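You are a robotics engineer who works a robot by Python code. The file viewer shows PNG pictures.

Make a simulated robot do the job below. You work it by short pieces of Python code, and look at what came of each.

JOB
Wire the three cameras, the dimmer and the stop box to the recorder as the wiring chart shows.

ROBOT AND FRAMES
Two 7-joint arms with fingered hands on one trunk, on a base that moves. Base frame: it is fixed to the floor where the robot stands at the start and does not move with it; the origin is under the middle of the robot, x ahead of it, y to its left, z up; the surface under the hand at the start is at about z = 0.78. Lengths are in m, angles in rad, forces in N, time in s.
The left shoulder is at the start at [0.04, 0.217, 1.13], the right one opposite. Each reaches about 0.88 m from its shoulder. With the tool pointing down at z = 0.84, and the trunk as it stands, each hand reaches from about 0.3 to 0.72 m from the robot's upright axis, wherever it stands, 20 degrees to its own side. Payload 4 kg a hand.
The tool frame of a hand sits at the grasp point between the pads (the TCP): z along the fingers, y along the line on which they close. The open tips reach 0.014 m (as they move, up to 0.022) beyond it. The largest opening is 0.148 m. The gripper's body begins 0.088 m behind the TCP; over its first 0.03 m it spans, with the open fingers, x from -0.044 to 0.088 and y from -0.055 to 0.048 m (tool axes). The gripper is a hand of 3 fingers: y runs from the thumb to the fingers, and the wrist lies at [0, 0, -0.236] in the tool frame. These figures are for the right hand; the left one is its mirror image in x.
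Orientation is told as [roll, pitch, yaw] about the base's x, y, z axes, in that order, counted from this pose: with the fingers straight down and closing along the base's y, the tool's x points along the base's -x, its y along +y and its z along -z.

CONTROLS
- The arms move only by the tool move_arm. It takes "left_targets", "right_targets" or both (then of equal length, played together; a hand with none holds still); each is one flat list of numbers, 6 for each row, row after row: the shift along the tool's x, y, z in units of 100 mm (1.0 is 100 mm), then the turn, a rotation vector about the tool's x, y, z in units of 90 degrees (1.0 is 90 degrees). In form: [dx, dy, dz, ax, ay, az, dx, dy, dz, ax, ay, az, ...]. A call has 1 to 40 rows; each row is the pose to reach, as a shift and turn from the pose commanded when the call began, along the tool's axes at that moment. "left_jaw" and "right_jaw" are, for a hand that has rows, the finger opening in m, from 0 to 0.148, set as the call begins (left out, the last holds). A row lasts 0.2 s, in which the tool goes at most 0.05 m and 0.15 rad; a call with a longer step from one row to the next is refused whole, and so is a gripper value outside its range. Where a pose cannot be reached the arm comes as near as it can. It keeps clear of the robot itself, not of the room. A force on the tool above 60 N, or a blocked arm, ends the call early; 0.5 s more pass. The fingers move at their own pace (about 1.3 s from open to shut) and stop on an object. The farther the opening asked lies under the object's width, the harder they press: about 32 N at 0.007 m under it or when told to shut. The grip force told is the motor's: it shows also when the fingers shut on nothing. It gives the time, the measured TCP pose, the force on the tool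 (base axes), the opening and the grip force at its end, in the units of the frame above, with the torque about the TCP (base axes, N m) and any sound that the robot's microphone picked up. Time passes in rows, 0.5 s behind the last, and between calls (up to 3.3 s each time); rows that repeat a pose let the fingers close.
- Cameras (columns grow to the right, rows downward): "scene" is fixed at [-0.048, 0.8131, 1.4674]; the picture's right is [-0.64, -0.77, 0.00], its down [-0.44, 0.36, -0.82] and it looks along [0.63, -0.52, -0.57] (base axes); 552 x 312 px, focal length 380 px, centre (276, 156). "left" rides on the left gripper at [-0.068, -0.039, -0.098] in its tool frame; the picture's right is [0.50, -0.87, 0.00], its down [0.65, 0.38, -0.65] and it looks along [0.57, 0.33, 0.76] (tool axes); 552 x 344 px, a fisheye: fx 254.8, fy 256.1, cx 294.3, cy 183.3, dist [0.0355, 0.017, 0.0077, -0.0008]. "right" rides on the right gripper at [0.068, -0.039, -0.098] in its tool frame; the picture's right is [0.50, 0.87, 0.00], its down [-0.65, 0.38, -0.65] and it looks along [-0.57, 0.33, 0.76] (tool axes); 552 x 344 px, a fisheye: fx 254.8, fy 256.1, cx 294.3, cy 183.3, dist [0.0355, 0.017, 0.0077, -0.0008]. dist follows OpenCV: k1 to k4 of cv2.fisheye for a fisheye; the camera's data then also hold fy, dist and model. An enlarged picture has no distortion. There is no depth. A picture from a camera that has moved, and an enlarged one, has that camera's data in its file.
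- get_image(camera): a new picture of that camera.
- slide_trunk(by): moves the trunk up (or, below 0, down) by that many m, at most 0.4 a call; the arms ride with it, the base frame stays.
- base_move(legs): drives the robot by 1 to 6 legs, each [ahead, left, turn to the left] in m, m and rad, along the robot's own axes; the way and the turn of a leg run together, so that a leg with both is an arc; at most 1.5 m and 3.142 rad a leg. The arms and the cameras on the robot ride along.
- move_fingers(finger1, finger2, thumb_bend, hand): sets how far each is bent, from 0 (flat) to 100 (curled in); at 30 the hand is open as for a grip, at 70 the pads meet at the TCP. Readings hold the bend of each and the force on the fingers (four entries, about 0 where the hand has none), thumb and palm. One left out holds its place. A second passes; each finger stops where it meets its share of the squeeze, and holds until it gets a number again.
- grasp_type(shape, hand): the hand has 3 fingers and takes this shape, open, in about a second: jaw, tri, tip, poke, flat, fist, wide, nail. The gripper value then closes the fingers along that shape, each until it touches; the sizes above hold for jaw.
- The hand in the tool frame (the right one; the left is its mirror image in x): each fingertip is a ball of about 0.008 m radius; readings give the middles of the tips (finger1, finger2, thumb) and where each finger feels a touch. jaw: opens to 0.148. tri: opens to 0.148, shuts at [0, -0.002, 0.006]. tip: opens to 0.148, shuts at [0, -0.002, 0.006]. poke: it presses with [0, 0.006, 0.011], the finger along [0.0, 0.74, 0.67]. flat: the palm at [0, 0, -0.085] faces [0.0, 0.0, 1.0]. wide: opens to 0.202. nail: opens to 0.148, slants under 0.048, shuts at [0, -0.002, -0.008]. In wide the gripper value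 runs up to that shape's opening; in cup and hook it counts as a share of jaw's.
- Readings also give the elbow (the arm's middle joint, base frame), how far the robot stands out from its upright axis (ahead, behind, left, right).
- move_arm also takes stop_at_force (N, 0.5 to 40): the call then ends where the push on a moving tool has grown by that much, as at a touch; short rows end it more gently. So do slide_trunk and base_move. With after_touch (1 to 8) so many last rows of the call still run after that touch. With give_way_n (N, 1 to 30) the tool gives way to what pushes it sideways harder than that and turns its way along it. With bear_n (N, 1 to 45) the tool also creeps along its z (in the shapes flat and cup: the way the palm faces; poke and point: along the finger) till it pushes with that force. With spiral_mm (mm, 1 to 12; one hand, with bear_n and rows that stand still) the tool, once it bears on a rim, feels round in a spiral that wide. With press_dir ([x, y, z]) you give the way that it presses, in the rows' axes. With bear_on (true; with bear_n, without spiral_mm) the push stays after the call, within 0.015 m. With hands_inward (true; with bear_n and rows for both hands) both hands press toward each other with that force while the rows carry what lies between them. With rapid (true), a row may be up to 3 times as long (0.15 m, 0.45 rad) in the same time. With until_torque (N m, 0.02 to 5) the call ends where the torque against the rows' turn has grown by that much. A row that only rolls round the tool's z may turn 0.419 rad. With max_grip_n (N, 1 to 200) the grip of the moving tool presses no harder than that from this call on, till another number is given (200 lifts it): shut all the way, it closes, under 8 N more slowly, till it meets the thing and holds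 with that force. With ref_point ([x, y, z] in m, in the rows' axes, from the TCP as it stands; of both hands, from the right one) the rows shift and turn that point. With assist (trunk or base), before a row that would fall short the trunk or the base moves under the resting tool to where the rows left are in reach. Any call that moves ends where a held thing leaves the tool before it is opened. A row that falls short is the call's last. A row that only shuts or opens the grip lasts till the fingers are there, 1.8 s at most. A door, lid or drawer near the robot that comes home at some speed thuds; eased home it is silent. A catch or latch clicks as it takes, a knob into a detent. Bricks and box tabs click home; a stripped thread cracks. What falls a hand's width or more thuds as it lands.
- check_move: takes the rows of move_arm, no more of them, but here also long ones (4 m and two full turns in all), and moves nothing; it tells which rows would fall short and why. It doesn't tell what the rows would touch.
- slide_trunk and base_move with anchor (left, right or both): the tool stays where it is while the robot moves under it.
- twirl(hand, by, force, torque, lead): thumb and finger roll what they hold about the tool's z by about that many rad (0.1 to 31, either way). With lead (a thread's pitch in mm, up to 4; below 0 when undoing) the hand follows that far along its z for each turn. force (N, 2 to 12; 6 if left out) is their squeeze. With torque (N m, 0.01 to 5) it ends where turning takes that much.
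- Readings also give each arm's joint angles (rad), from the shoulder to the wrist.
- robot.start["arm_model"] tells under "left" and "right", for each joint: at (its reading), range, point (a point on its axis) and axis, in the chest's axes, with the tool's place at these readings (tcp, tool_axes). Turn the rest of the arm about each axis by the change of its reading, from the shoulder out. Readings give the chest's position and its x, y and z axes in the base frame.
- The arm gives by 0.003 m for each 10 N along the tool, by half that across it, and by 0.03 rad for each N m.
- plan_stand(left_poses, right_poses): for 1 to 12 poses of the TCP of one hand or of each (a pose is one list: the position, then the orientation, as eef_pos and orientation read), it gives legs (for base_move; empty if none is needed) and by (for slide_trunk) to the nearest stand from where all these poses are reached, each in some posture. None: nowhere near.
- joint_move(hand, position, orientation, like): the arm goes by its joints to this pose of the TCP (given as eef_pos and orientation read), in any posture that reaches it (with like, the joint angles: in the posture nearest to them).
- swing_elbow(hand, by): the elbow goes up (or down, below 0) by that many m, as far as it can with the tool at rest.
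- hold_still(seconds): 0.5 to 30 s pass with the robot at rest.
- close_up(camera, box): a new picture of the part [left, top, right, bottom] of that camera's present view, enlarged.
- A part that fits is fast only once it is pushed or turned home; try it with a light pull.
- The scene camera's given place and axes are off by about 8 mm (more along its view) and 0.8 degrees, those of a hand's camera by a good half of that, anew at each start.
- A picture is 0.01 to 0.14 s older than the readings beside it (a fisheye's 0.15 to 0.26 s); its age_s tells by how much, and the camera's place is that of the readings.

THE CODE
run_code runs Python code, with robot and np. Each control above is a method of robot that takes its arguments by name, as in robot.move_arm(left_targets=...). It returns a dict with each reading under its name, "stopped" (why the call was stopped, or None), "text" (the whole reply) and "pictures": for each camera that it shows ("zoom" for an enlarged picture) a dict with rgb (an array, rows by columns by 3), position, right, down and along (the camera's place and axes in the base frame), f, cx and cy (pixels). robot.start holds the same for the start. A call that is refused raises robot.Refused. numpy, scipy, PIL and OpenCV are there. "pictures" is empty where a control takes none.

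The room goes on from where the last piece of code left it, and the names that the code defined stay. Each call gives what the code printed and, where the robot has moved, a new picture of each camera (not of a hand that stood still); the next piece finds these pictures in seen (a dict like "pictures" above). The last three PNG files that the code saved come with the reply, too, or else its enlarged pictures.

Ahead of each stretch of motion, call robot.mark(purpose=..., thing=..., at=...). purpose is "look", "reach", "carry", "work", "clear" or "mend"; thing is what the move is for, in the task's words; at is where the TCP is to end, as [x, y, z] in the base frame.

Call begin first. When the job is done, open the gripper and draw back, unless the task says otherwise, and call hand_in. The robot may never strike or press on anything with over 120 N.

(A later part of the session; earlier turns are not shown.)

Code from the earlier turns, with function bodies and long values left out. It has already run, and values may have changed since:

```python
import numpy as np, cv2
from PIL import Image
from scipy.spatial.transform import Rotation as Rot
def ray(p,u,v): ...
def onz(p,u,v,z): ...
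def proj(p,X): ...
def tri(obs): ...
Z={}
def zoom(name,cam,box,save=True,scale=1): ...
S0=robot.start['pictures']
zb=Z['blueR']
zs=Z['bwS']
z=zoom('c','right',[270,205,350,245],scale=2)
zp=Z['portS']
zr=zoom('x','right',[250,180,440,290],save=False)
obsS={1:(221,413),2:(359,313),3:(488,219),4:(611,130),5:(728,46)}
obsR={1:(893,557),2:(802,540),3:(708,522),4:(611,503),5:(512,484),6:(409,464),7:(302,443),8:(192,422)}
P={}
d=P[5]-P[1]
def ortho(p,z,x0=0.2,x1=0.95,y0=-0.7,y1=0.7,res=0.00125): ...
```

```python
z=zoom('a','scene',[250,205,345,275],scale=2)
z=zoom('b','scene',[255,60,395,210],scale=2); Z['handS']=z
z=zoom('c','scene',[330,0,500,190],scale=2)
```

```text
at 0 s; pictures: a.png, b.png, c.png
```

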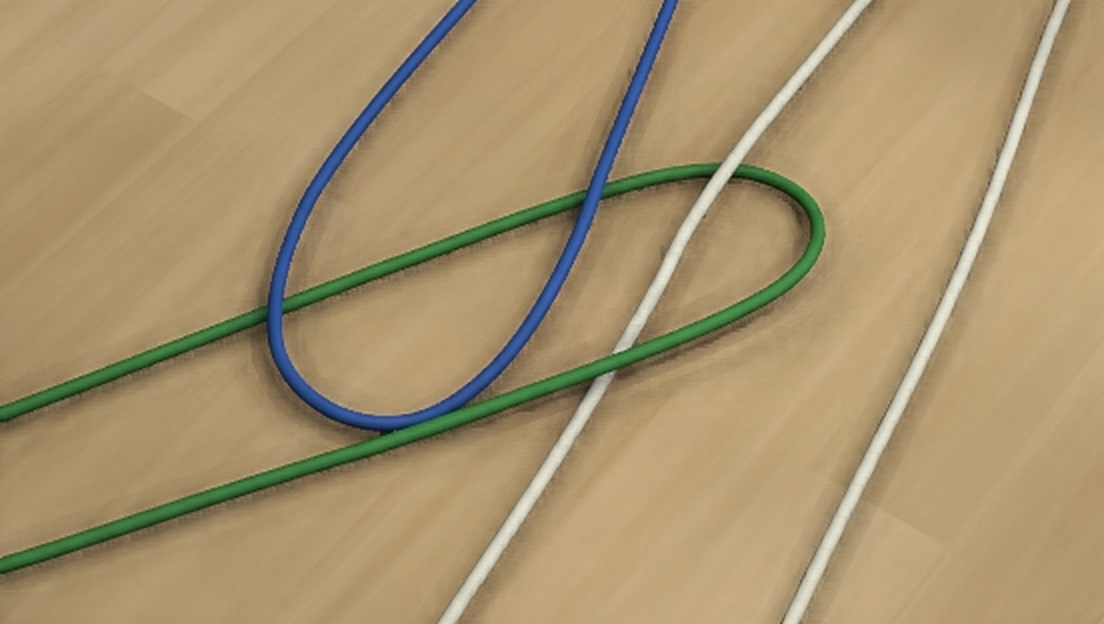

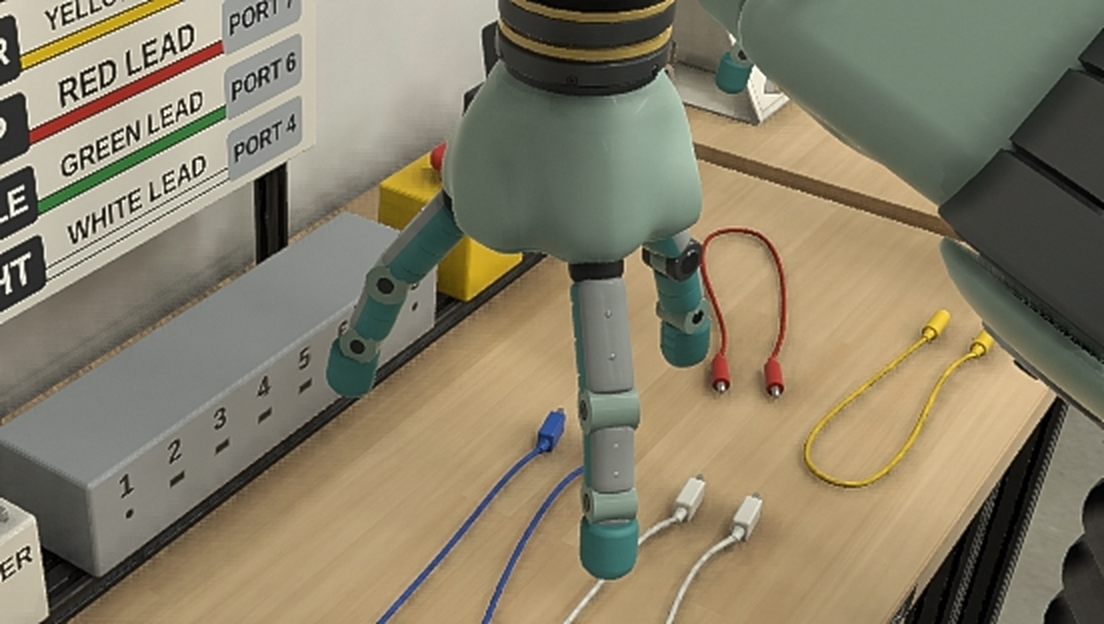

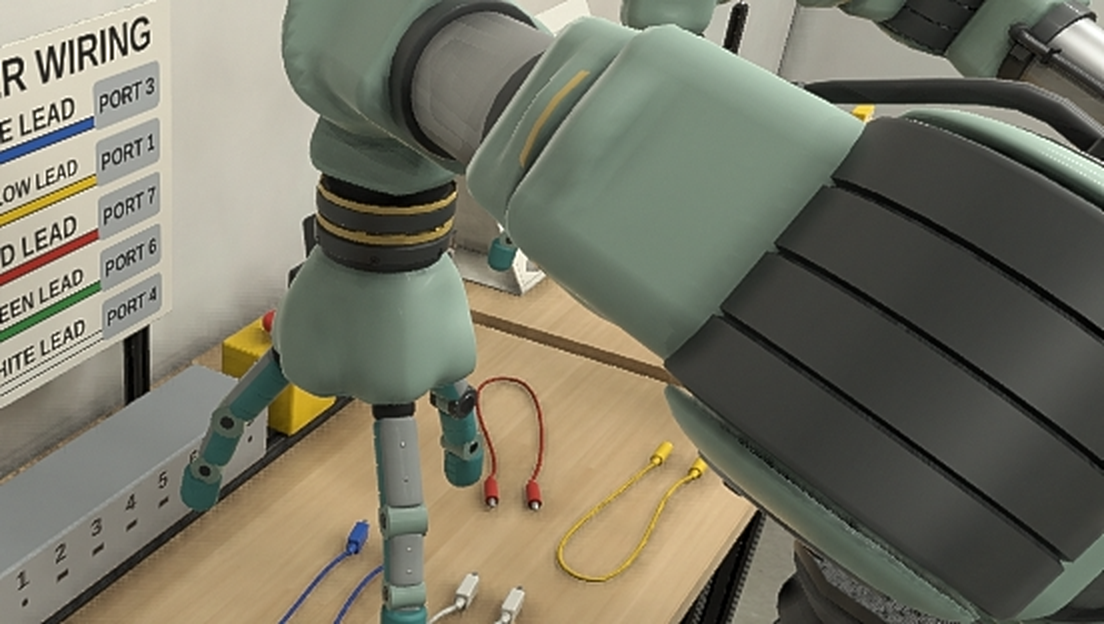

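```python
from scipy.optimize import least_squares
AM=robot.start['arm_model']
R0=np.diag([-1.,1.,-1.])
def ori2R(o): return Rot.from_euler('xyz',o).as_matrix()@R0
def R2ori(R): return Rot.from_matrix(R@R0.T).as_euler('xyz')
def rv(v): return Rot.from_rotvec(v).as_matrix()
def fk(h,q,full=False):
    m=AM[h]; R=np.eye(3); t=np.zeros(3); pts=[];axs=[]
    for i in range(7):
        a=np.array(m['axis'][i]);a=a/np.linalg.norm(a);p=np.array(m['point'][i])
        pts.append(R@p+t);axs.append(R@a)
        th=q[i]-m['at'][i];K=np.array([[0,-a[2],a[1]],[a[2],0,-a[0]],[-a[1],a[0],0]])
        Ri=np.eye(3)+np.sin(th)*K+(1-np.cos(th))*K@K
        t=R@(p-Ri@p)+t; R=R@Ri
    P=R@np.array(m['tcp'])+t; T=R@np.array(m['tool_axes']).T
    return (P,T,np.array(pts),np.array(axs)) if full else (P,T)
st=robot.start
for h in ['left','right']:
    P_,T_=fk(h,st[h+'_joint angles']); C=np.array(st['chest axes']).T
    print(h,C@P_+st['chest position'],st[h+'_eef_pos'],R2ori(C@T_),st[h+'_orientation'])
    P_,T_,pts,axs=fk(h,st[h+'_joint angles'],True); print(np.linalg.norm(pts[3]-pts[1]),np.linalg.norm(pts[5]-pts[3]))
yaw=np.radians(12.6)
U=np.array([np.cos(yaw),np.sin(yaw),0]);V=np.array([-np.sin(yaw),np.cos(yaw),0]);ZZ=np.array([0,0,1.])
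def tw(u,v,z): return U*u+V*v+ZZ*z
def wt(X): return np.array([X@U,X@V,X[2]])
def ik(h,P,T,base=(0,0,0),dz=0,q0=None,n=12,rng=np.random.default_rng(0)):
    C=rv([0,0,base[2]]); c=np.array([base[0],base[1],1.1286+dz])+C@np.array([0.004,0.003,0])
    Pl=C.T@(P-c);Tl=C.T@T; lo,hi=np.array(AM[h]['range']).T
    def f(q,qr):
        p,t=fk(h,q); return np.r_[(p-Pl)*10,Rot.from_matrix(t@Tl.T).as_rotvec(),0.003*(q-qr)]
    sols=[]
    for k in range(n):
        qs=np.clip(q0,lo+1e-3,hi-1e-3) if (q0 is not None and k==0) else lo+(hi-lo)*rng.uniform(0.1,0.9,7)
        r=least_squares(f,qs,bounds=(lo,hi),args=(qs if q0 is None else np.array(q0),),max_nfev=60)
        if np.linalg.norm(r.fun[:6])<0.005:
            pts=fk(h,r.x,True)[2]
            sols.append((r.x,C@pts[3]+c,min((r.x-lo).min(),(hi-r.x).min())))
    return sols
def graspR(h,a,tup,pitch=30,tilt=12):
    # a: plug axis, tup: normal from thumb face to finger face
    s=1 if h=='left' else -1
    x=s*np.array(a);y=np.array(tup);z=np.cross(x,y)
    R=np.stack([x,y,z],1)
    R=R@rv([0,s*np.radians(pitch),0])@rv([np.radians(tilt),0,0])
    return R
for h in ['left','right']:
    R=graspR(h,U,ZZ);print(h,'z',wt(R[:,2]),'y',wt(R[:,1]),'x',wt(R[:,0]))
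print(robot.plan_stand.__doc__)
```

```text
left [0.3054 0.4193 1.0991] [0.3092, 0.4216, 1.0969] [-0.0004 -0.0033  0.0033] [-0.002, 0.0, 0.003]
0.36642453436088696 0.279453771818925
right [ 0.449  -0.0065  1.0632] [0.453, -0.0038, 1.0631] [ 0.0022 -0.0007 -0.002 ] [0.001, 0.0, -0.002]
0.3664368269594913 0.27945337746052046
left z [ 0.4891 -0.8471 -0.2079] y [ 0.104  -0.1801  0.9781] x [0.866 0.5   0.   ]
right z [ 0.4891  0.8471 -0.2079] y [0.104  0.1801 0.9781] x [-0.866  0.5    0.   ]
None
at 0 s; pictures: none, as the robot has not moved
```

```python
zw=zoom('x','right',[290,50,390,165],save=False)
zred=zoom('x','right',[200,50,270,115],save=False)
zmid=zoom('x','right',[110,160,290,270],save=False)
zg=Z['gS']
PL={}
def plug_from(p,front,rear,z,name,sc=2):
    f=onz(p,front[0]/sc,front[1]/sc,z);r=onz(p,rear[0]/sc,rear[1]/sc,z);c=(f+r)/2
    a=(f-r);L=np.linalg.norm(a);a/=L;PL[name]=(c,a)
    print(name,c,'uv',wt(c),'L %.4f yaw(table) %.1f'%(L,np.degrees(np.arctan2(a@V,a@U))))
plug_from(zb,(378,780),(655,790),0.7965,'b1')
plug_from(zb,(417,446),(712,456),0.7965,'b2')
plug_from(zw,(481,474),(650,494),0.7965,'w1')
plug_from(zw,(549,229),(727,252),0.7965,'w2')
plug_from(zg,(387,210),(573,165),0.7955,'g1')
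plug_from(zg,(417,407),(610,361),0.7955,'g2')
plug_from(zred,(798,784),(538,840),0.785,'r1')
plug_from(zred,(660,403),(390,472),0.785,'r2')
def onu(p,uu,vv,u):
    o,d=ray(p,uu,vv); return o+d*(u-o@U)/(d@U)
for k in obsR: print(k,wt(onu(zr,obsR[k][0]/2,obsR[k][1]/2,0.7212)))
print('STOP',wt(onu(zmid,775/2,470/2,0.7212)),'MID',wt(onu(zmid,427/2,403/2,0.7212)))
print('LEFT',wt(onu(Z['leftS'],330/2,549/2,0.7212)),'DIM',wt(onu(Z['leftS'],758/2,238/2,0.7212)))
for n,px in {'tl':(300,560),'tr':(357,519),'br':(361,540),'bl':(304,580)}.items(): print(n,wt(onu(Z['leftS'],px[0]/2,px[1]/2,0.7212)))
for n,px in {'6a':(741,537),'6b':(823,553),'6c':(827,581),'6d':(744,565),'7l':(480,500),'7r':(523,508)}.items(): print(n,wt(onu(Z['portR'],px[0]/2,px[1]/2,0.7212)))
for n,px in {'rec top':(103,335),'rec bot':(135,597)}.items(): print(n,wt(onu(zp,px[0]/2,px[1]/2,0.7212)))
for n,px in {'cam top':(428,157),'cam bot':(512,533),'dim top':(581,197),'lens':(313,384)}.items(): print(n,wt(onu(Z['leftS'],px[0]/2,px[1]/2,0.7212)))
```

```text
b1 [0.5782 0.1076 0.7965] uv [ 0.5878 -0.0211  0.7965] L 0.0292 yaw(table) -75.4
b2 [0.5427 0.0903 0.7965] uv [ 0.5493 -0.0303  0.7965] L 0.0292 yaw(table) -75.1
w1 [0.466  0.0905 0.7965] uv [ 0.4745 -0.0133  0.7965] L 0.0297 yaw(table) -79.5
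w2 [0.429  0.0766 0.7965] uv [ 0.4354 -0.0189  0.7965] L 0.0291 yaw(table) -79.6
g1 [0.5226 0.6208 0.7955] uv [0.6454 0.4919 0.7955] L 0.0294 yaw(table) 56.0
g2 [0.4847 0.635  0.7955] uv [0.6116 0.514  0.7955] L 0.0294 yaw(table) 55.0
r1 [ 0.5525 -0.0462  0.785 ] uv [ 0.5291 -0.1656  0.785 ] L 0.0302 yaw(table) 119.0
r2 [ 0.5232 -0.0733  0.785 ] uv [ 0.4946 -0.1857  0.785 ] L 0.0297 yaw(table) 120.1
1 [0.7212 0.2728 0.8298]
2 [0.7212 0.2281 0.8308]
3 [0.7212 0.1837 0.8315]
4 [0.7212 0.1394 0.8319]
5 [0.7212 0.0957 0.8326]
6 [0.7212 0.0518 0.8331]
7 [0.7212 0.0078 0.8336]
8 [ 0.7212 -0.0358  0.8343]
STOP [ 0.7212 -0.1508  0.8356] MID [ 0.7212 -0.2694  0.8373]
LEFT [0.7212 0.5113 0.8281] DIM [0.7212 0.3897 0.8301]
tl [0.7212 0.5185 0.8308]
tr [0.7212 0.5037 0.8309]
br [0.7212 0.504  0.8247]
bl [0.7212 0.5188 0.8249]
6a [0.7212 0.0453 0.8307]
6b [0.7212 0.0583 0.8305]
6c [0.7212 0.0583 0.8358]
6d [0.7212 0.0452 0.8359]
7l [0.7212 0.0047 0.8338]
7r [0.7212 0.0113 0.8337]
rec top [0.7212 0.3035 0.8729]
rec bot [0.7212 0.3033 0.7996]
cam top [0.7212 0.4676 0.9098]
cam bot [0.7212 0.4687 0.7972]
dim top [0.7212 0.4337 0.8744]
lens [0.7212 0.5053 0.8728]
at 0 s; pictures: 021_zoom.png, 022_zoom.png, 023_zoom.png
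```

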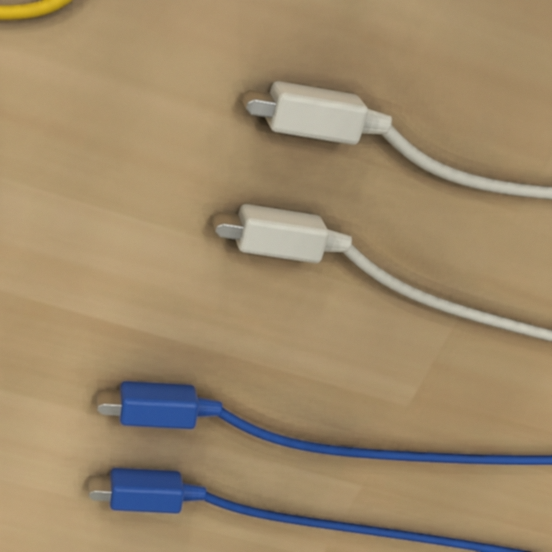

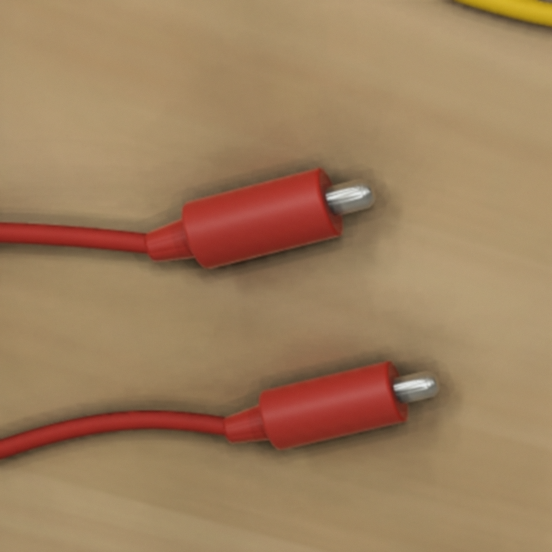

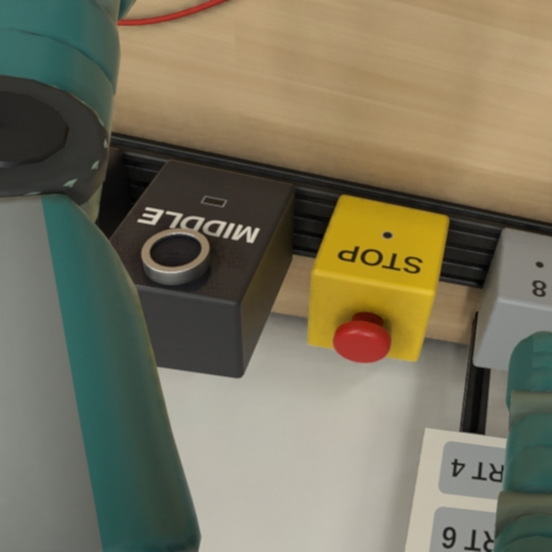

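```python
SOCK={'LEFT':0.511,'DIM':0.39,1:0.2728,3:0.1837,4:0.1394,6:0.0518,7:0.0078,'STOP':-0.151,'MID':-0.269,'RIGHT':-0.39}
def pickR(h,a,**k):
    s=1 if h=='left' else -1
    t=np.cross(-ZZ,s*np.array(a))
    return graspR(h,a,t,**k)
def show(h,P,R,base,name):
    s=ik(h,P,R,base,n=10)
    s=sorted(s,key=lambda x:-x[2])
    print(name,h,'n',len(s),*[ '\n     q %s elb %s m %.2f'%(np.round(x[0],2),np.round(wt(x[1]),2),x[2]) for x in s[:2]])
for vb in [0.0,0.2]:
    b=tw(0,vb,0);base=(b[0],b[1],yaw);print('==== vb',vb)
    for h in ['left','right']:
        for n in ['b1','w2','g1']:
            c,a=PL[n];show(h,c-ZZ*0.005,pickR(h,a),base,n)
        for n in ['LEFT',3,6,'MID','RIGHT']:
            show(h,tw(0.70,SOCK[n],0.84),graspR(h,U,ZZ),base,n)
```

```text
==== vb 0.0
b1 left n 5 
     q [ 0.79  0.15 -0.72  1.52  1.26 -1.76 -1.47] elb [0.32 0.25 0.89] m 0.55 
     q [ 1.55  0.31 -2.02  1.52 -2.02  0.69  1.54] elb [0.4  0.3  1.11] m 0.55
w2 left n 5 
     q [ 0.59  0.28 -0.83  2.1   1.34 -2.02 -1.09] elb [0.26 0.3  0.85] m 0.41 
     q [ 1.5   0.43 -1.99  2.1  -2.64  1.    1.98] elb [0.38 0.34 1.1 ] m 0.23
g1 left n 8 
     q [ 0.98  0.28 -0.05  0.8   0.3  -1.91 -0.14] elb [0.35 0.32 0.96] m 0.68 
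     q [ 0.98  0.19  0.2   0.8   0.02 -1.84 -0.28] elb [0.35 0.29 0.96] m 0.59
LEFT left n 0
3 left n 10 
     q [ 0.9   0.52 -0.77  0.78 -1.15  1.12  1.25] elb [0.31 0.38 0.95] m 0.75 
     q [ 0.91  0.52 -0.79  0.78 -1.13  1.12  1.24] elb [0.31 0.38 0.95] m 0.75
6 left n 8 
     q [ 0.82  0.33 -0.68  0.98 -1.43  0.88  1.58] elb [0.31 0.32 0.91] m 0.73 
     q [ 0.83  0.34 -0.71  0.98  2.21 -0.86 -1.12] elb [0.32 0.32 0.91] m 0.66
MID left n 0
RIGHT left n 0
b1 right n 0
w2 right n 4 
     q [ 1.6  -0.16 -2.12  1.32  2.44 -1.96  1.93] elb [ 0.4  -0.13  1.12] m 0.24 
     q [ 1.63 -0.18 -2.17  1.32  2.45 -1.9   1.88] elb [ 0.4  -0.13  1.13] m 0.22
g1 right n 0
LEFT right n 0
3 right n 8 
     q [ 1.19 -0.04 -1.69  0.67  0.2   0.36  0.95] elb [ 0.38 -0.17  0.99] m 0.37 
     q [ 1.07 -0.05 -1.3   0.67 -0.66  0.39  1.43] elb [ 0.36 -0.17  0.96] m 0.36
6 right n 9 
     q [ 0.96  0.25 -1.07  0.96 -1.07  0.54  1.64] elb [ 0.34 -0.28  0.93] m 0.65 
     q [ 1.32  0.27 -1.99  0.96  0.71  0.51  0.56] elb [ 0.39 -0.29  1.03] m 0.57
MID right n 8 
     q [ 1.19  0.48 -2.03  0.2  -0.    1.56  0.7 ] elb [ 0.35 -0.36  0.99] m 0.17 
     q [ 1.07  0.45 -0.5   0.2   2.57 -1.61 -1.35] elb [ 0.35 -0.36  0.99] m 0.16
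RIGHT right n 0
==== vb 0.2
b1 left n 5 
     q [ 1.16 -0.2  -1.33  0.98 -2.55  1.24  1.12] elb [0.37 0.32 1.  ] m 0.20 
     q [ 1.13 -0.21 -1.27  0.98  1.25 -1.27 -1.35] elb [0.36 0.31 0.99] m 0.19
w2 left n 5 
     q [ 1.07 -0.07 -1.46  1.64  1.19 -1.53 -0.79] elb [0.36 0.36 0.96] m 0.33 
     q [ 1.41 -0.1  -1.85  1.64  1.22 -1.13 -0.6 ] elb [0.4  0.35 1.07] m 0.30
g1 left n 7 
     q [ 1.21  0.31 -1.26  0.95  1.43 -2.17  0.79] elb [0.38 0.5  1.01] m 0.69 
     q [ 1.49  0.3  -1.98  0.96  1.8  -1.75  0.77] elb [0.4  0.5  1.09] m 0.59
LEFT left n 0
3 left n 6 
     q [ 0.91  0.29 -0.94  0.98 -1.21  0.64  1.64] elb [0.33 0.5  0.92] m 0.69 
     q [ 0.85  0.24 -0.76  0.98  2.08 -0.74 -1.07] elb [0.33 0.48 0.91] m 0.64
6 left n 7 
     q [ 1.13  0.06 -1.52  0.78 -0.18  0.34  1.18] elb [0.37 0.41 0.98] m 0.46 
     q [ 1.13  0.06 -1.52  0.78 -0.17  0.34  1.17] elb [0.37 0.41 0.98] m 0.46
MID left n 0
RIGHT left n 0
b1 right n 7 
     q [ 1.51  0.19 -2.02  1.    2.11 -1.98  1.29] elb [ 0.4  -0.06  1.1 ] m 0.54 
     q [ 1.32  0.23 -1.56  1.    1.94 -2.36  1.45] elb [ 0.39 -0.07  1.04] m 0.50
w2 right n 8 
     q [ 1.51  0.43 -1.94  1.76  2.21 -2.19  2.01] elb [ 0.38 -0.14  1.1 ] m 0.62 
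     q [ 1.51  0.43 -1.95  1.76  2.21 -2.18  2.01] elb [ 0.38 -0.14  1.1 ] m 0.62
g1 right n 0
LEFT right n 0
3 right n 7 
     q [ 1.08  0.42 -1.4   1.   -0.43  0.53  1.26] elb [ 0.35 -0.14  0.97] m 0.82 
     q [ 1.25  0.42 -1.8   1.    0.28  0.54  0.81] elb [ 0.37 -0.14  1.01] m 0.76
6 right n 10 
     q [ 1.06  0.58 -1.32  0.87 -0.51  0.87  1.12] elb [ 0.32 -0.19  0.98] m 0.83 
     q [ 1.03  0.57 -1.23  0.87 -0.63  0.89  1.18] elb [ 0.32 -0.19  0.97] m 0.83
MID right n 0
RIGHT right n 0
at 0 s; pictures: none, as the robot has not moved
```

```python
from scipy.interpolate import CubicSpline, PchipInterpolator
from scipy.spatial.transform import RotationSpline
LAST=dict(robot.start)
def upd(r):
    global LAST
    LAST={**LAST,**{k:v for k,v in r.items() if k not in('pictures',)}}; return r
def pose(h): return np.array(LAST[h+'_eef_pos'],float),ori2R(LAST[h+'_orientation'])
def mkrows(P0,R0_,wps,vmax=0.03,wmax=0.11,nmin=3,ease=True):
    Ps=[P0]+[np.array(w[0],float) for w in wps];Rs=[R0_]+[w[1] for w in wps]
    d=[max(np.linalg.norm(Ps[i+1]-Ps[i])/vmax,np.linalg.norm(Rot.from_matrix(Rs[i].T@Rs[i+1]).as_rotvec())/wmax,1e-3) for i in range(len(wps))]
    s=np.r_[0,np.cumsum(d)]
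    cs=PchipInterpolator(s,np.array(Ps)) 
    # orientation: pchip on unit quaternions
    Q=[Rot.from_matrix(R).as_quat() for R in Rs]
    for i in range(1,len(Q)):
        if Q[i]@Q[i-1]<0: Q[i]=-Q[i]
    qs=PchipInterpolator(s,np.array(Q))
    n=max(nmin,int(np.ceil(s[-1]*1.15)))
    while True:
        t=np.arange(1,n+1)/n
        if ease:
            tt=np.linspace(0,1,400);ra=min(0.35,3.0/n);vel=np.minimum(1,np.minimum(tt,1-tt)/ra)+0.15;cu=np.r_[0,np.cumsum((vel[1:]+vel[:-1])/2)];t=np.interp(t,tt,cu/cu[-1])
        PP=cs(t*s[-1]);RR=Rot.from_quat(qs(t*s[-1])).as_matrix()
        Pa=np.vstack([P0,PP]);Ra=np.concatenate([[R0_],RR])
        st_=np.linalg.norm(np.diff(Pa,axis=0),axis=1).max();sr=max(np.linalg.norm(Rot.from_matrix(Ra[i].T@Ra[i+1]).as_rotvec()) for i in range(n))
        if st_<0.048 and sr<0.145: break
        n+=1
    return list(zip(PP,RR))
def torows(P0,R0_,path):
    out=[]
    for P_,R_ in path: out+=list(R0_.T@(P_-P0)*10)+list(Rot.from_matrix(R0_.T@R_).as_rotvec()/(np.pi/2))
    return [float(x) for x in out]
def brief(r,h):
    print('t',r.get('clock'),'stopped',r['stopped'],'| uvz',wt(np.array(r[h+'_eef_pos'])),'F(uvz)',wt(np.array(r[h+'_contact_force'])).round(1),'T',wt(np.array(r[h+'_torque'])).round(2),'w',r[h+'_grip_width'],'gf',r[h+'_gripper_force'])
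    print('   q',r[h+'_joint angles'],'elb',wt(np.array(r[h+'_elbow'])).round(3),'bend',r[h+'_bend'],'ff',r[h+'_finger forces'],'tips',r[h+'_fingertips'])
    known=('clock','left_','right_','trunk travel','robot x','stands out','chest ')
    for l in r['text'].split('\n'):
        if not l.startswith(known): print('   >',l)
def go(h,wps,vmax=0.03,wmax=0.11,nmin=3,ease=True,check=False,hold=0,**kw):
    P0,R0_=pose(h);path=mkrows(P0,R0_,wps,vmax,wmax,nmin,ease);path+=[path[-1]]*hold
    if check:
        r=robot.check_move(**{h+'_targets':torows(P0,R0_,path)});print(len(path),'rows:',r['text']);return r
    assert len(path)<=40,len(path)
    r=upd(robot.move_arm(**{h+'_targets':torows(P0,R0_,path)},**kw));brief(r,h)
    P1,R1=pose(h);print('   err mm(uvz)',(wt(P1-path[-1][0])*1000).round(1),'deg',np.degrees(Rot.from_matrix(path[-1][1].T@R1).as_rotvec()).round(2),'rows',len(path))
    return r
PLG=dict(L=0.030,W=0.019,T=0.012)
def pickpose(h,c,a,ztab,gap=0.0015,s=-0.004,hM=0.0125,**k):
    a=np.array([a[0],a[1],0]);a/=np.linalg.norm(a)
    R=pickR(h,a,**k);t=np.cross(-ZZ,(1 if h=='left' else -1)*a)
    M=np.array([c[0],c[1],ztab+hM])+a*s+t*(PLG['T']/2+0.008+gap)
    return M-R@np.array([0,0.004,0.006]),R
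Pg,Rg=pickpose('left',*PL['g2'],0.778)
print(wt(Pg),R2ori(Rg))
Ri=graspR('left',U,ZZ)
P0,R0_=pose('left')
go('left',[(Pg+ZZ*0.11,Rg)],check=True)
def chk(h,wps):
    P0,R0_=pose(h); r=robot.check_move(**{h+'_targets':torows(P0,R0_,wps)}); print(r['text']); return r
r=chk('left',[(Pg+ZZ*0.11,Rg),(Pg,Rg),(Pg+ZZ*0.1,Rg),(tw(0.65,0.06,0.86),Ri),(tw(0.70,0.055,0.845),Ri)])
print(r.keys())
```

```text
[0.6179 0.5006 0.7963] [-0.2094  0.5236 -1.9613]
21 rows: left hand would fall short: row 15, 16, 17, 18, 19, 20, 21 (row 15: joint 7 at its end (1 is at the shoulder); short by 0.008 m and 0.052 rad; another posture of the arm reaches the last pose; with assist the robot looks for a place from which the rows are in reach)
left fingertips at the last pose, as now bent (base frame): [[0.508, 0.557, 0.86], [0.554, 0.671, 0.931], [0.415, 0.648, 0.917]]
left hand would fall short: row 1, 2, 3, 4, 5 (row 1: joint 7 at its end (1 is at the shoulder); short by 0.087 m and 0.524 rad; another posture of the arm reaches the last pose; with assist the robot looks for a place from which the rows are in reach)
left fingertips at the last pose, as now bent (base frame): [[0.627, 0.147, 0.885], [0.732, 0.243, 0.885], [0.662, 0.214, 0.765]]
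dict_keys(['stopped', 'text', 'left hand would fall short', 'left fingertips at the last pose, as now bent (base frame)', 'pictures'])
at 0 s; pictures: scene
```

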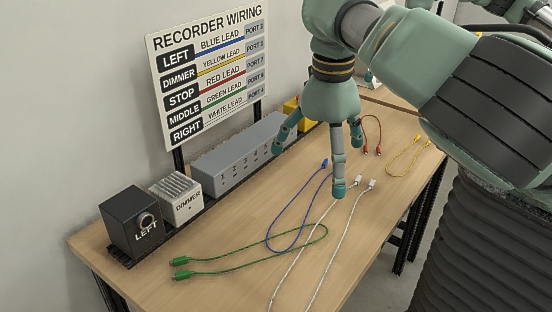

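```python
def allsol(h,P,R,base=(0,0,0),name='',n=30,dz=0):
    s=ik(h,P,R,base,dz,n=n)
    s=sorted(s,key=lambda x:(np.sign(x[0][5]),x[1][2]))
    print(name,len(s)); last=None
    for x in s:
        if last is None or np.abs(x[0]-last).max()>0.45:
            print('    q',np.round(x[0],2),'elb',np.round(wt(x[1]),2),'m %.2f'%x[2]); last=x[0]
allsol('left',Pg+ZZ*0.11,Rg,name='g2 hover')
allsol('left',Pg,Rg,name='g2')
for n in [6,3,'MID']: allsol('left',tw(0.70,SOCK[n],0.84),Ri,name=n)
allsol('left',*pickpose('left',*PL['w1'],0.778),name='w1')
allsol('left',*pickpose('left',*PL['b1'],0.778),name='b1')
```

```text
g2 hover 25
    q [ 0.81  0.77 -0.13  1.39  1.37 -2.82  0.55] elb [0.35 0.4  0.97] m 0.04
    q [ 1.07  0.13  0.86  1.39 -0.43 -1.97 -0.87] elb [0.42 0.2  0.98] m 0.53
    q [ 0.84  0.86 -0.29  1.39  1.47 -2.74  0.61] elb [0.34 0.42 0.99] m 0.13
    q [ 1.24  0.02  1.14  1.39 -0.82 -1.65 -1.12] elb [0.43 0.16 1.02] m 0.42
    q [ 1.12  1.08 -0.94  1.39  1.63 -2.34  0.62] elb [0.33 0.47 1.06] m 0.52
    q [ 1.74  0.    1.92  1.39 -1.8  -0.85 -1.32] elb [0.45 0.15 1.18] m 0.40
    q [-1.03  2.17  0.53  1.39  1.87 -1.49  0.48] elb [0.35 0.44 1.22] m 0.12
    q [ 1.93  0.11  2.24  1.39 -2.41 -0.59 -1.07] elb [0.44 0.19 1.24] m 0.32
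    q [-0.94  2.31  0.24  1.39  1.96 -1.25  0.4 ] elb [0.36 0.41 1.26] m 0.21
    q [0.8  0.67 0.03 1.39 1.8  2.83 1.02] elb [0.36 0.38 0.95] m 0.04
    q [1.16 0.07 1.   1.39 1.38 1.81 1.  ] elb [0.43 0.18 1.  ] m 0.47
    q [ 1.48 -0.04  1.51  1.39  1.18  1.25  1.15] elb [0.45 0.14 1.1 ] m 0.36
    q [ 1.46  1.14 -1.49  1.39 -2.86  2.08  2.32] elb [0.33 0.48 1.11] m 0.00
    q [ 1.65 -0.02  1.78  1.39  1.02  0.98  1.28] elb [0.45 0.14 1.15] m 0.38
    q [ 2.08  1.   -2.53  1.39 -2.21  1.55  2.73] elb [0.34 0.45 1.21] m 0.04
g2 22
    q [ 0.67  0.41  0.37  1.3   0.35 -2.19 -0.24] elb [0.34 0.3  0.89] m 0.67
    q [ 0.85  0.16  0.81  1.3  -0.29 -1.84 -0.73] elb [0.38 0.22 0.91] m 0.56
    q [ 0.64  0.75 -0.19  1.3   1.01 -2.28  0.28] elb [0.32 0.4  0.93] m 0.58
    q [ 0.78  0.95 -0.66  1.3   1.27 -2.12  0.45] elb [0.32 0.45 0.99] m 0.74
    q [ 1.26 -0.02  1.54  1.3  -1.14 -1.15 -1.24] elb [0.43 0.15 1.02] m 0.38
    q [ 1.11  1.07 -1.28  1.3   1.44 -1.86  0.52] elb [0.33 0.46 1.05] m 1.00
    q [ 1.62  1.04 -2.15  1.3   1.62 -1.49  0.54] elb [0.36 0.45 1.13] m 0.41
    q [0.71 0.34 0.47 1.3  1.87 2.12 1.32] elb [0.35 0.28 0.89] m 0.74
    q [ 0.63  0.67 -0.04  1.3   2.32  2.3   1.63] elb [0.32 0.38 0.91] m 0.54
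    q [1.05 0.03 1.18 1.3  1.53 1.49 1.23] elb [0.41 0.17 0.96] m 0.43
    q [ 1.15  1.08 -1.36  1.3  -2.84  1.83  2.51] elb [0.33 0.46 1.06] m 0.03
    q [1.56 0.05 2.05 1.3  1.01 0.68 1.49] elb [0.45 0.17 1.11] m 0.45
    q [ 1.82  0.28  2.57  1.3  -0.19  0.39  2.43] elb [0.45 0.24 1.19] m 0.00
6 28
    q [ 0.55  0.19  0.24  1.27  1.67 -1.43 -0.77] elb [0.31 0.23 0.84] m 0.59
    q [ 0.55  0.48 -0.25  1.27  1.92 -0.98 -0.87] elb [0.31 0.32 0.87] m 0.88
    q [ 0.71 -0.1   0.79  1.27  1.43 -1.92 -0.78] elb [0.33 0.13 0.87] m 0.30
    q [ 0.56  0.52 -0.33  1.27  1.97 -0.91 -0.9 ] elb [0.32 0.33 0.87] m 0.90
    q [ 0.72  0.71 -0.81  1.27  2.38 -0.58 -1.19] elb [0.34 0.38 0.93] m 0.49
    q [ 1.16 -0.26  1.69  1.27  0.85 -2.31 -1.12] elb [0.4  0.07 0.98] m 0.15
    q [ 1.05  0.82 -1.49  1.27 -2.86 -0.43 -1.99] elb [0.37 0.39 1.  ] m 0.00
    q [ 1.27  0.81 -1.89  1.27 -2.23 -0.53 -2.39] elb [0.39 0.39 1.04] m 0.62
    q [ 1.46  0.73 -2.3   1.27 -1.75 -0.74 -2.55] elb [0.41 0.36 1.08] m 0.27
    q [ 0.53  0.34 -0.01  1.27 -2.01  1.2   1.68] elb [0.31 0.28 0.85] m 0.74
    q [ 0.61  0.6  -0.5   1.27 -1.46  0.78  1.76] elb [0.32 0.35 0.89] m 1.00
    q [ 0.84  0.78 -1.07  1.27 -0.66  0.47  1.44] elb [0.35 0.39 0.96] m 1.18
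    q [ 1.06  0.82 -1.5   1.27  0.09  0.43  0.91] elb [0.37 0.39 1.  ] m 1.06
    q [ 1.56 -0.01  2.54  1.27  1.73  1.95 -0.02] elb [0.45 0.14 1.1 ] m 0.02
3 27
    q [ 0.59  0.34  0.45  1.1   1.87 -1.72 -0.81] elb [0.32 0.29 0.86] m 0.75
    q [ 0.53  0.64 -0.11  1.1   2.23 -1.24 -1.01] elb [0.31 0.37 0.89] m 0.63
    q [ 0.64  0.84 -0.62  1.1   2.65 -0.95 -1.29] elb [0.31 0.42 0.94] m 0.21
    q [ 1.16  0.97 -1.75  1.1  -2.55 -0.84 -1.96] elb [0.35 0.44 1.04] m 0.31
    q [ 1.4   0.91 -2.24  1.1  -2.07 -0.98 -2.16] elb [0.38 0.42 1.07] m 0.32
    q [ 0.58  0.37  0.4   1.1  -2.27  1.68  1.3 ] elb [0.32 0.3  0.86] m 0.60
    q [ 0.65  0.85 -0.66  1.1  -0.95  0.93  1.33] elb [0.31 0.42 0.94] m 1.06
    q [ 0.84  0.95 -1.1   1.1  -0.47  0.83  1.11] elb [0.33 0.44 0.98] m 1.06
    q [ 1.1   0.98 -1.62  1.1   0.03  0.83  0.81] elb [0.35 0.44 1.03] m 0.95
    q [ 1.4   0.15  2.23  1.1   1.65  2.32 -0.04] elb [0.44 0.2  1.05] m 0.33
    q [ 1.28  0.95 -1.99  1.1   0.35  0.9   0.6 ] elb [0.36 0.43 1.05] m 0.58
MID 22
    q [ 0.81 -0.18 -0.27  0.79  1.34 -0.66 -0.96] elb [0.34 0.07 0.91] m 0.22
    q [ 0.82 -0.38  0.32  0.79  1.03 -0.92 -1.12] elb [0.32 0.02 0.92] m 0.02
    q [ 0.91 -0.01 -0.83  0.79  1.7  -0.36 -0.93] elb [0.38 0.11 0.92] m 0.39
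    q [ 1.12  0.08 -1.47  0.79 -2.86 -0.12 -2.18] elb [0.41 0.13 0.97] m 0.00
    q [ 1.18  0.08 -1.64  0.8  -2.19 -0.17 -2.67] elb [0.42 0.13 0.99] m 0.33
    q [ 1.34  0.03 -2.13  0.8  -1.41 -0.42 -2.87] elb [0.43 0.11 1.03] m 0.13
    q [ 0.91 -0.02 -0.79  0.79 -1.67  0.38  2.03] elb [0.37 0.11 0.92] m 0.38
    q [ 1.03  0.06 -1.22  0.79 -0.93  0.17  1.8 ] elb [0.4  0.13 0.95] m 0.46
    q [ 1.08  0.08 -1.35  0.79 -0.41  0.12  1.42] elb [0.4  0.13 0.96] m 0.48
    q [ 1.12  0.08 -1.49  0.79  0.3   0.12  0.84] elb [0.41 0.13 0.97] m 0.48
    q [ 1.2   0.08 -1.72  0.79  1.04  0.2   0.26] elb [0.42 0.13 1.  ] m 0.48
w1 15
    q [ 0.32  0.14 -0.26  2.21  1.48 -2.5  -1.12] elb [0.24 0.21 0.8 ] m 0.30
    q [ 0.48  0.47 -0.61  2.21  1.39 -2.04 -1.03] elb [0.29 0.31 0.85] m 0.30
    q [ 0.95  0.75 -1.28  2.21  1.23 -1.48 -0.85] elb [0.37 0.37 0.97] m 0.30
    q [ 0.28 -0.14 -0.03  2.21  2.11  2.86 -0.62] elb [0.2  0.12 0.79] m 0.00
    q [ 0.85  0.72 -1.16  2.21 -2.81  1.57  1.33] elb [0.36 0.37 0.95] m 0.06
b1 21
    q [ 0.57 -0.4   0.36  1.81  0.85 -2.44 -1.92] elb [0.26 0.03 0.86] m 0.00
    q [ 0.63  0.36 -0.53  1.81  1.32 -1.92 -1.29] elb [0.33 0.27 0.87] m 0.70
    q [ 0.87  0.59 -0.98  1.81  1.34 -1.53 -1.18] elb [0.37 0.33 0.94] m 0.70
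    q [ 1.18  0.68 -1.45  1.81  1.32 -1.19 -1.08] elb [0.41 0.35 1.02] m 0.70
    q [ 0.57 -0.4   0.35  1.81  2.11  2.44 -0.67] elb [0.26 0.03 0.86] m 0.00
    q [ 0.74  0.49 -0.75  1.81 -2.86  1.72  0.86] elb [0.35 0.3  0.9 ] m 0.00
    q [ 1.08  0.67 -1.3   1.82 -2.54  1.3   1.31] elb [0.4  0.34 0.99] m 0.32
    q [ 1.59  0.62 -2.06  1.82 -2.32  0.76  1.85] elb [0.43 0.32 1.12] m 0.50
at 0 s; pictures: none, as the robot has not moved
```

```python
def wfk(h,q):
    C=np.array(LAST['chest axes']).T;c=np.array(LAST['chest position']);p,t,pts,_=fk(h,q,True)
    return C@p+c,C@t,pts@C.T+c
Ph=Pg-Rg[:,2]*0.13
print(Ph)
q0=np.array(LAST['left_joint angles'])
for like in [[1.2,1.08,-1.1,1.39,1.65,-2.25,0.62],[0.9,0.9,-0.5,1.39,1.5,-2.5,0.62],[1.7,1.1,-1.9,1.39,1.7,-1.8,0.62]]:
    s=ik('left',Ph,Rg,q0=np.array(like),n=1)[0];q1=s[0];print(q1,s[1])
    for t in np.linspace(0,1,9):
        p,T_,pts=wfk('left',q0+(q1-q0)*t);d=(Ph-pose('left')[0]);d/=np.linalg.norm(d);e=p-Ph
        print('  %.2f'%t,p.round(3),'z',T_[:,2].round(2),'dev %.3f'%np.linalg.norm(e-d*(e@d)),'elb',pts[3].round(2))
```

```text
[0.4946 0.5542 0.9064]
[ 1.2886  1.0729 -1.2322  1.5598  1.8447 -2.4254  0.9433] [0.2344 0.5251 1.0853]
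  0.00 [0.305 0.419 1.099] z [ 0. -0. -1.] dev 0.001 elb [0.04 0.52 1.33]
  0.12 [0.378 0.37  1.115] z [ 0.35 -0.45 -0.82] dev 0.088 elb [0.03 0.55 1.29]
  0.25 [0.459 0.371 1.184] z [ 0.68 -0.63 -0.37] dev 0.180 elb [0.03 0.57 1.24]
  0.38 [0.526 0.449 1.239] z [ 0.91 -0.4   0.05] dev 0.254 elb [0.04 0.58 1.19]
  0.50 [0.57  0.562 1.214] z [0.99 0.04 0.13] dev 0.281 elb [0.06 0.58 1.14]
  0.62 [0.584 0.636 1.111] z [ 0.9   0.4  -0.15] dev 0.235 elb [0.1  0.58 1.11]
  0.75 [0.567 0.637 0.99 ] z [ 0.66  0.52 -0.55] dev 0.135 elb [0.14 0.57 1.09]
  0.88 [0.527 0.594 0.914] z [ 0.3   0.5  -0.81] dev 0.040 elb [0.19 0.55 1.08]
  1.00 [0.494 0.553 0.904] z [-0.01  0.53 -0.85] dev 0.003 elb [0.23 0.52 1.08]
[ 1.0663  1.0085 -0.8723  1.5598  1.8919 -2.7039  1.0463] [0.2372 0.5145 1.0446]
  0.00 [0.305 0.419 1.099] z [ 0. -0. -1.] dev 0.001 elb [0.04 0.52 1.33]
  0.12 [0.388 0.363 1.122] z [ 0.37 -0.46 -0.81] dev 0.101 elb [0.03 0.55 1.28]
  0.25 [0.471 0.364 1.204] z [ 0.71 -0.63 -0.31] dev 0.203 elb [0.03 0.57 1.23]
  0.38 [0.534 0.453 1.269] z [ 0.93 -0.35  0.13] dev 0.281 elb [0.04 0.58 1.18]
  0.50 [0.568 0.58  1.242] z [0.97 0.14 0.19] dev 0.306 elb [0.07 0.58 1.14]
  0.62 [0.573 0.658 1.126] z [ 0.85  0.5  -0.14] dev 0.251 elb [0.1  0.58 1.1 ]
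  0.75 [0.549 0.653 0.995] z [ 0.58  0.58 -0.57] dev 0.142 elb [0.14 0.56 1.07]
  0.88 [0.511 0.6   0.917] z [ 0.24  0.52 -0.82] dev 0.044 elb [0.19 0.54 1.05]
  1.00 [0.494 0.553 0.904] z [-0.01  0.53 -0.85] dev 0.003 elb [0.24 0.51 1.04]
[ 1.7844  1.0646 -1.9783  1.5598  1.8453 -1.9911  0.8251] [0.2391 0.5236 1.1622]
  0.00 [0.305 0.419 1.099] z [ 0. -0. -1.] dev 0.001 elb [0.04 0.52 1.33]
  0.12 [0.362 0.38  1.102] z [ 0.3  -0.46 -0.84] dev 0.066 elb [0.02 0.55 1.28]
  0.25 [0.437 0.38  1.148] z [ 0.62 -0.65 -0.43] dev 0.140 elb [0.01 0.57 1.23]
  0.38 [0.511 0.44  1.179] z [ 0.87 -0.49 -0.06] dev 0.203 elb [0.03 0.58 1.18]
  0.50 [0.572 0.521 1.145] z [ 0.99 -0.14  0.01] dev 0.223 elb [0.06 0.58 1.14]
  0.62 [0.606 0.571 1.051] z [ 0.96  0.16 -0.23] dev 0.183 elb [0.1  0.58 1.11]
  0.75 [0.599 0.573 0.949] z [ 0.74  0.32 -0.59] dev 0.104 elb [0.15 0.56 1.11]
  0.88 [0.553 0.557 0.891] z [ 0.38  0.41 -0.83] dev 0.038 elb [0.2  0.55 1.13]
  1.00 [0.494 0.553 0.904] z [-0.01  0.53 -0.85] dev 0.003 elb [0.24 0.52 1.16]
at 0 s; pictures: none, as the robot has not moved
```

```python
VIEWS=[]  # (name, cam picture, tcp pose)
Ph=Pg-Rg[:,2]*0.13+ZZ*0.035-U*0.02
s=ik('left',Ph,Rg,q0=np.array([1.5,1.07,-1.55,1.6,1.85,-2.2,0.9]),n=1)[0];print(s)
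robot.mark(purpose='reach',thing='green lead, first plug',at=[float(x) for x in Pg])
try:
    r=upd(robot.joint_move(hand='left',position=[float(x) for x in Ph],orientation=[float(x) for x in R2ori(Rg)],like=[float(x) for x in s[0]]))
    brief(r,'left')
except robot.Refused as e: print('refused',e)
```

```text
(array([ 1.6114,  1.1377, -1.5982,  1.6571,  1.9705, -2.3518,  0.9867]), array([0.2204, 0.5365, 1.1377]), np.float64(0.5105622282538489))
t 7.2 stopped None | uvz [0.5844 0.4326 0.9418] F(uvz) [ 0.3 -0.4  0.1] T [ 0.    0.01 -0.03] w 0.148 gf 0.0
   q [1.63, 1.15, -1.602, 1.681, 1.981, -2.363, 1.0] elb [0.329 0.481 1.14 ] bend [30.0, 30.0, 30.0] ff [0.0, 0.0, 0.0, 0.1, 0.1, 0.0] tips [[-0.0708, 0.0417, 0.0069], [0.0712, 0.0411, 0.0058], [-0.0006, -0.0826, 0.0056]]
at 7 s; pictures: scene, left
```

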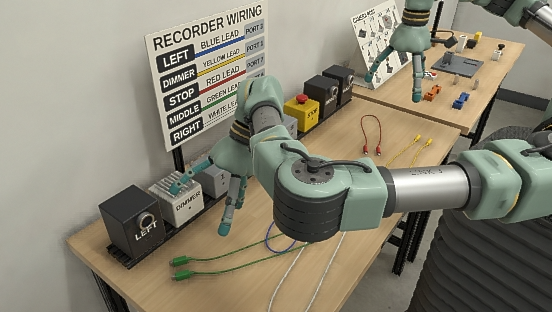

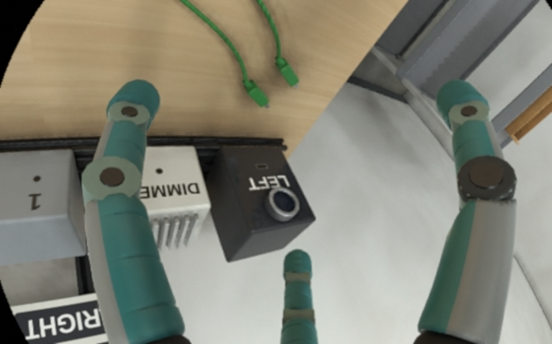

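```python
def zoomat(name,cam,X,half,save=None,scale=2):
    p=CUR[cam];c=proj(p,X)[0];H,W=p['rgb'].shape[:2]
    box=[max(0,c[0]-half),max(0,c[1]-half),min(W,c[0]+half),min(H,c[1]+half)]
    z=zoom(name,cam,box,save=False);z['cam']=cam
    if cam!='scene': z['tcp']=pose(cam)
    if save: Image.fromarray(z['rgb']).resize((int(z['rgb'].shape[1]*scale),int(z['rgb'].shape[0]*scale)),Image.LANCZOS).save(save+'.png')
    return z
CUR=dict(S0);CUR.update(seen)
gm=(PL['g1'][0]+PL['g2'][0])/2
z=zoomat('g_L1','left',gm,38,'a');print(z['f'])
z=zoomat('left_L1','left',tw(0.721,0.511,0.84),35,'b')
z=zoomat('right_S1','scene',tw(0.721,-0.27,0.84),35,'c')
```

```text
1577.5
at 7 s; pictures: a.png, b.png, c.png
```

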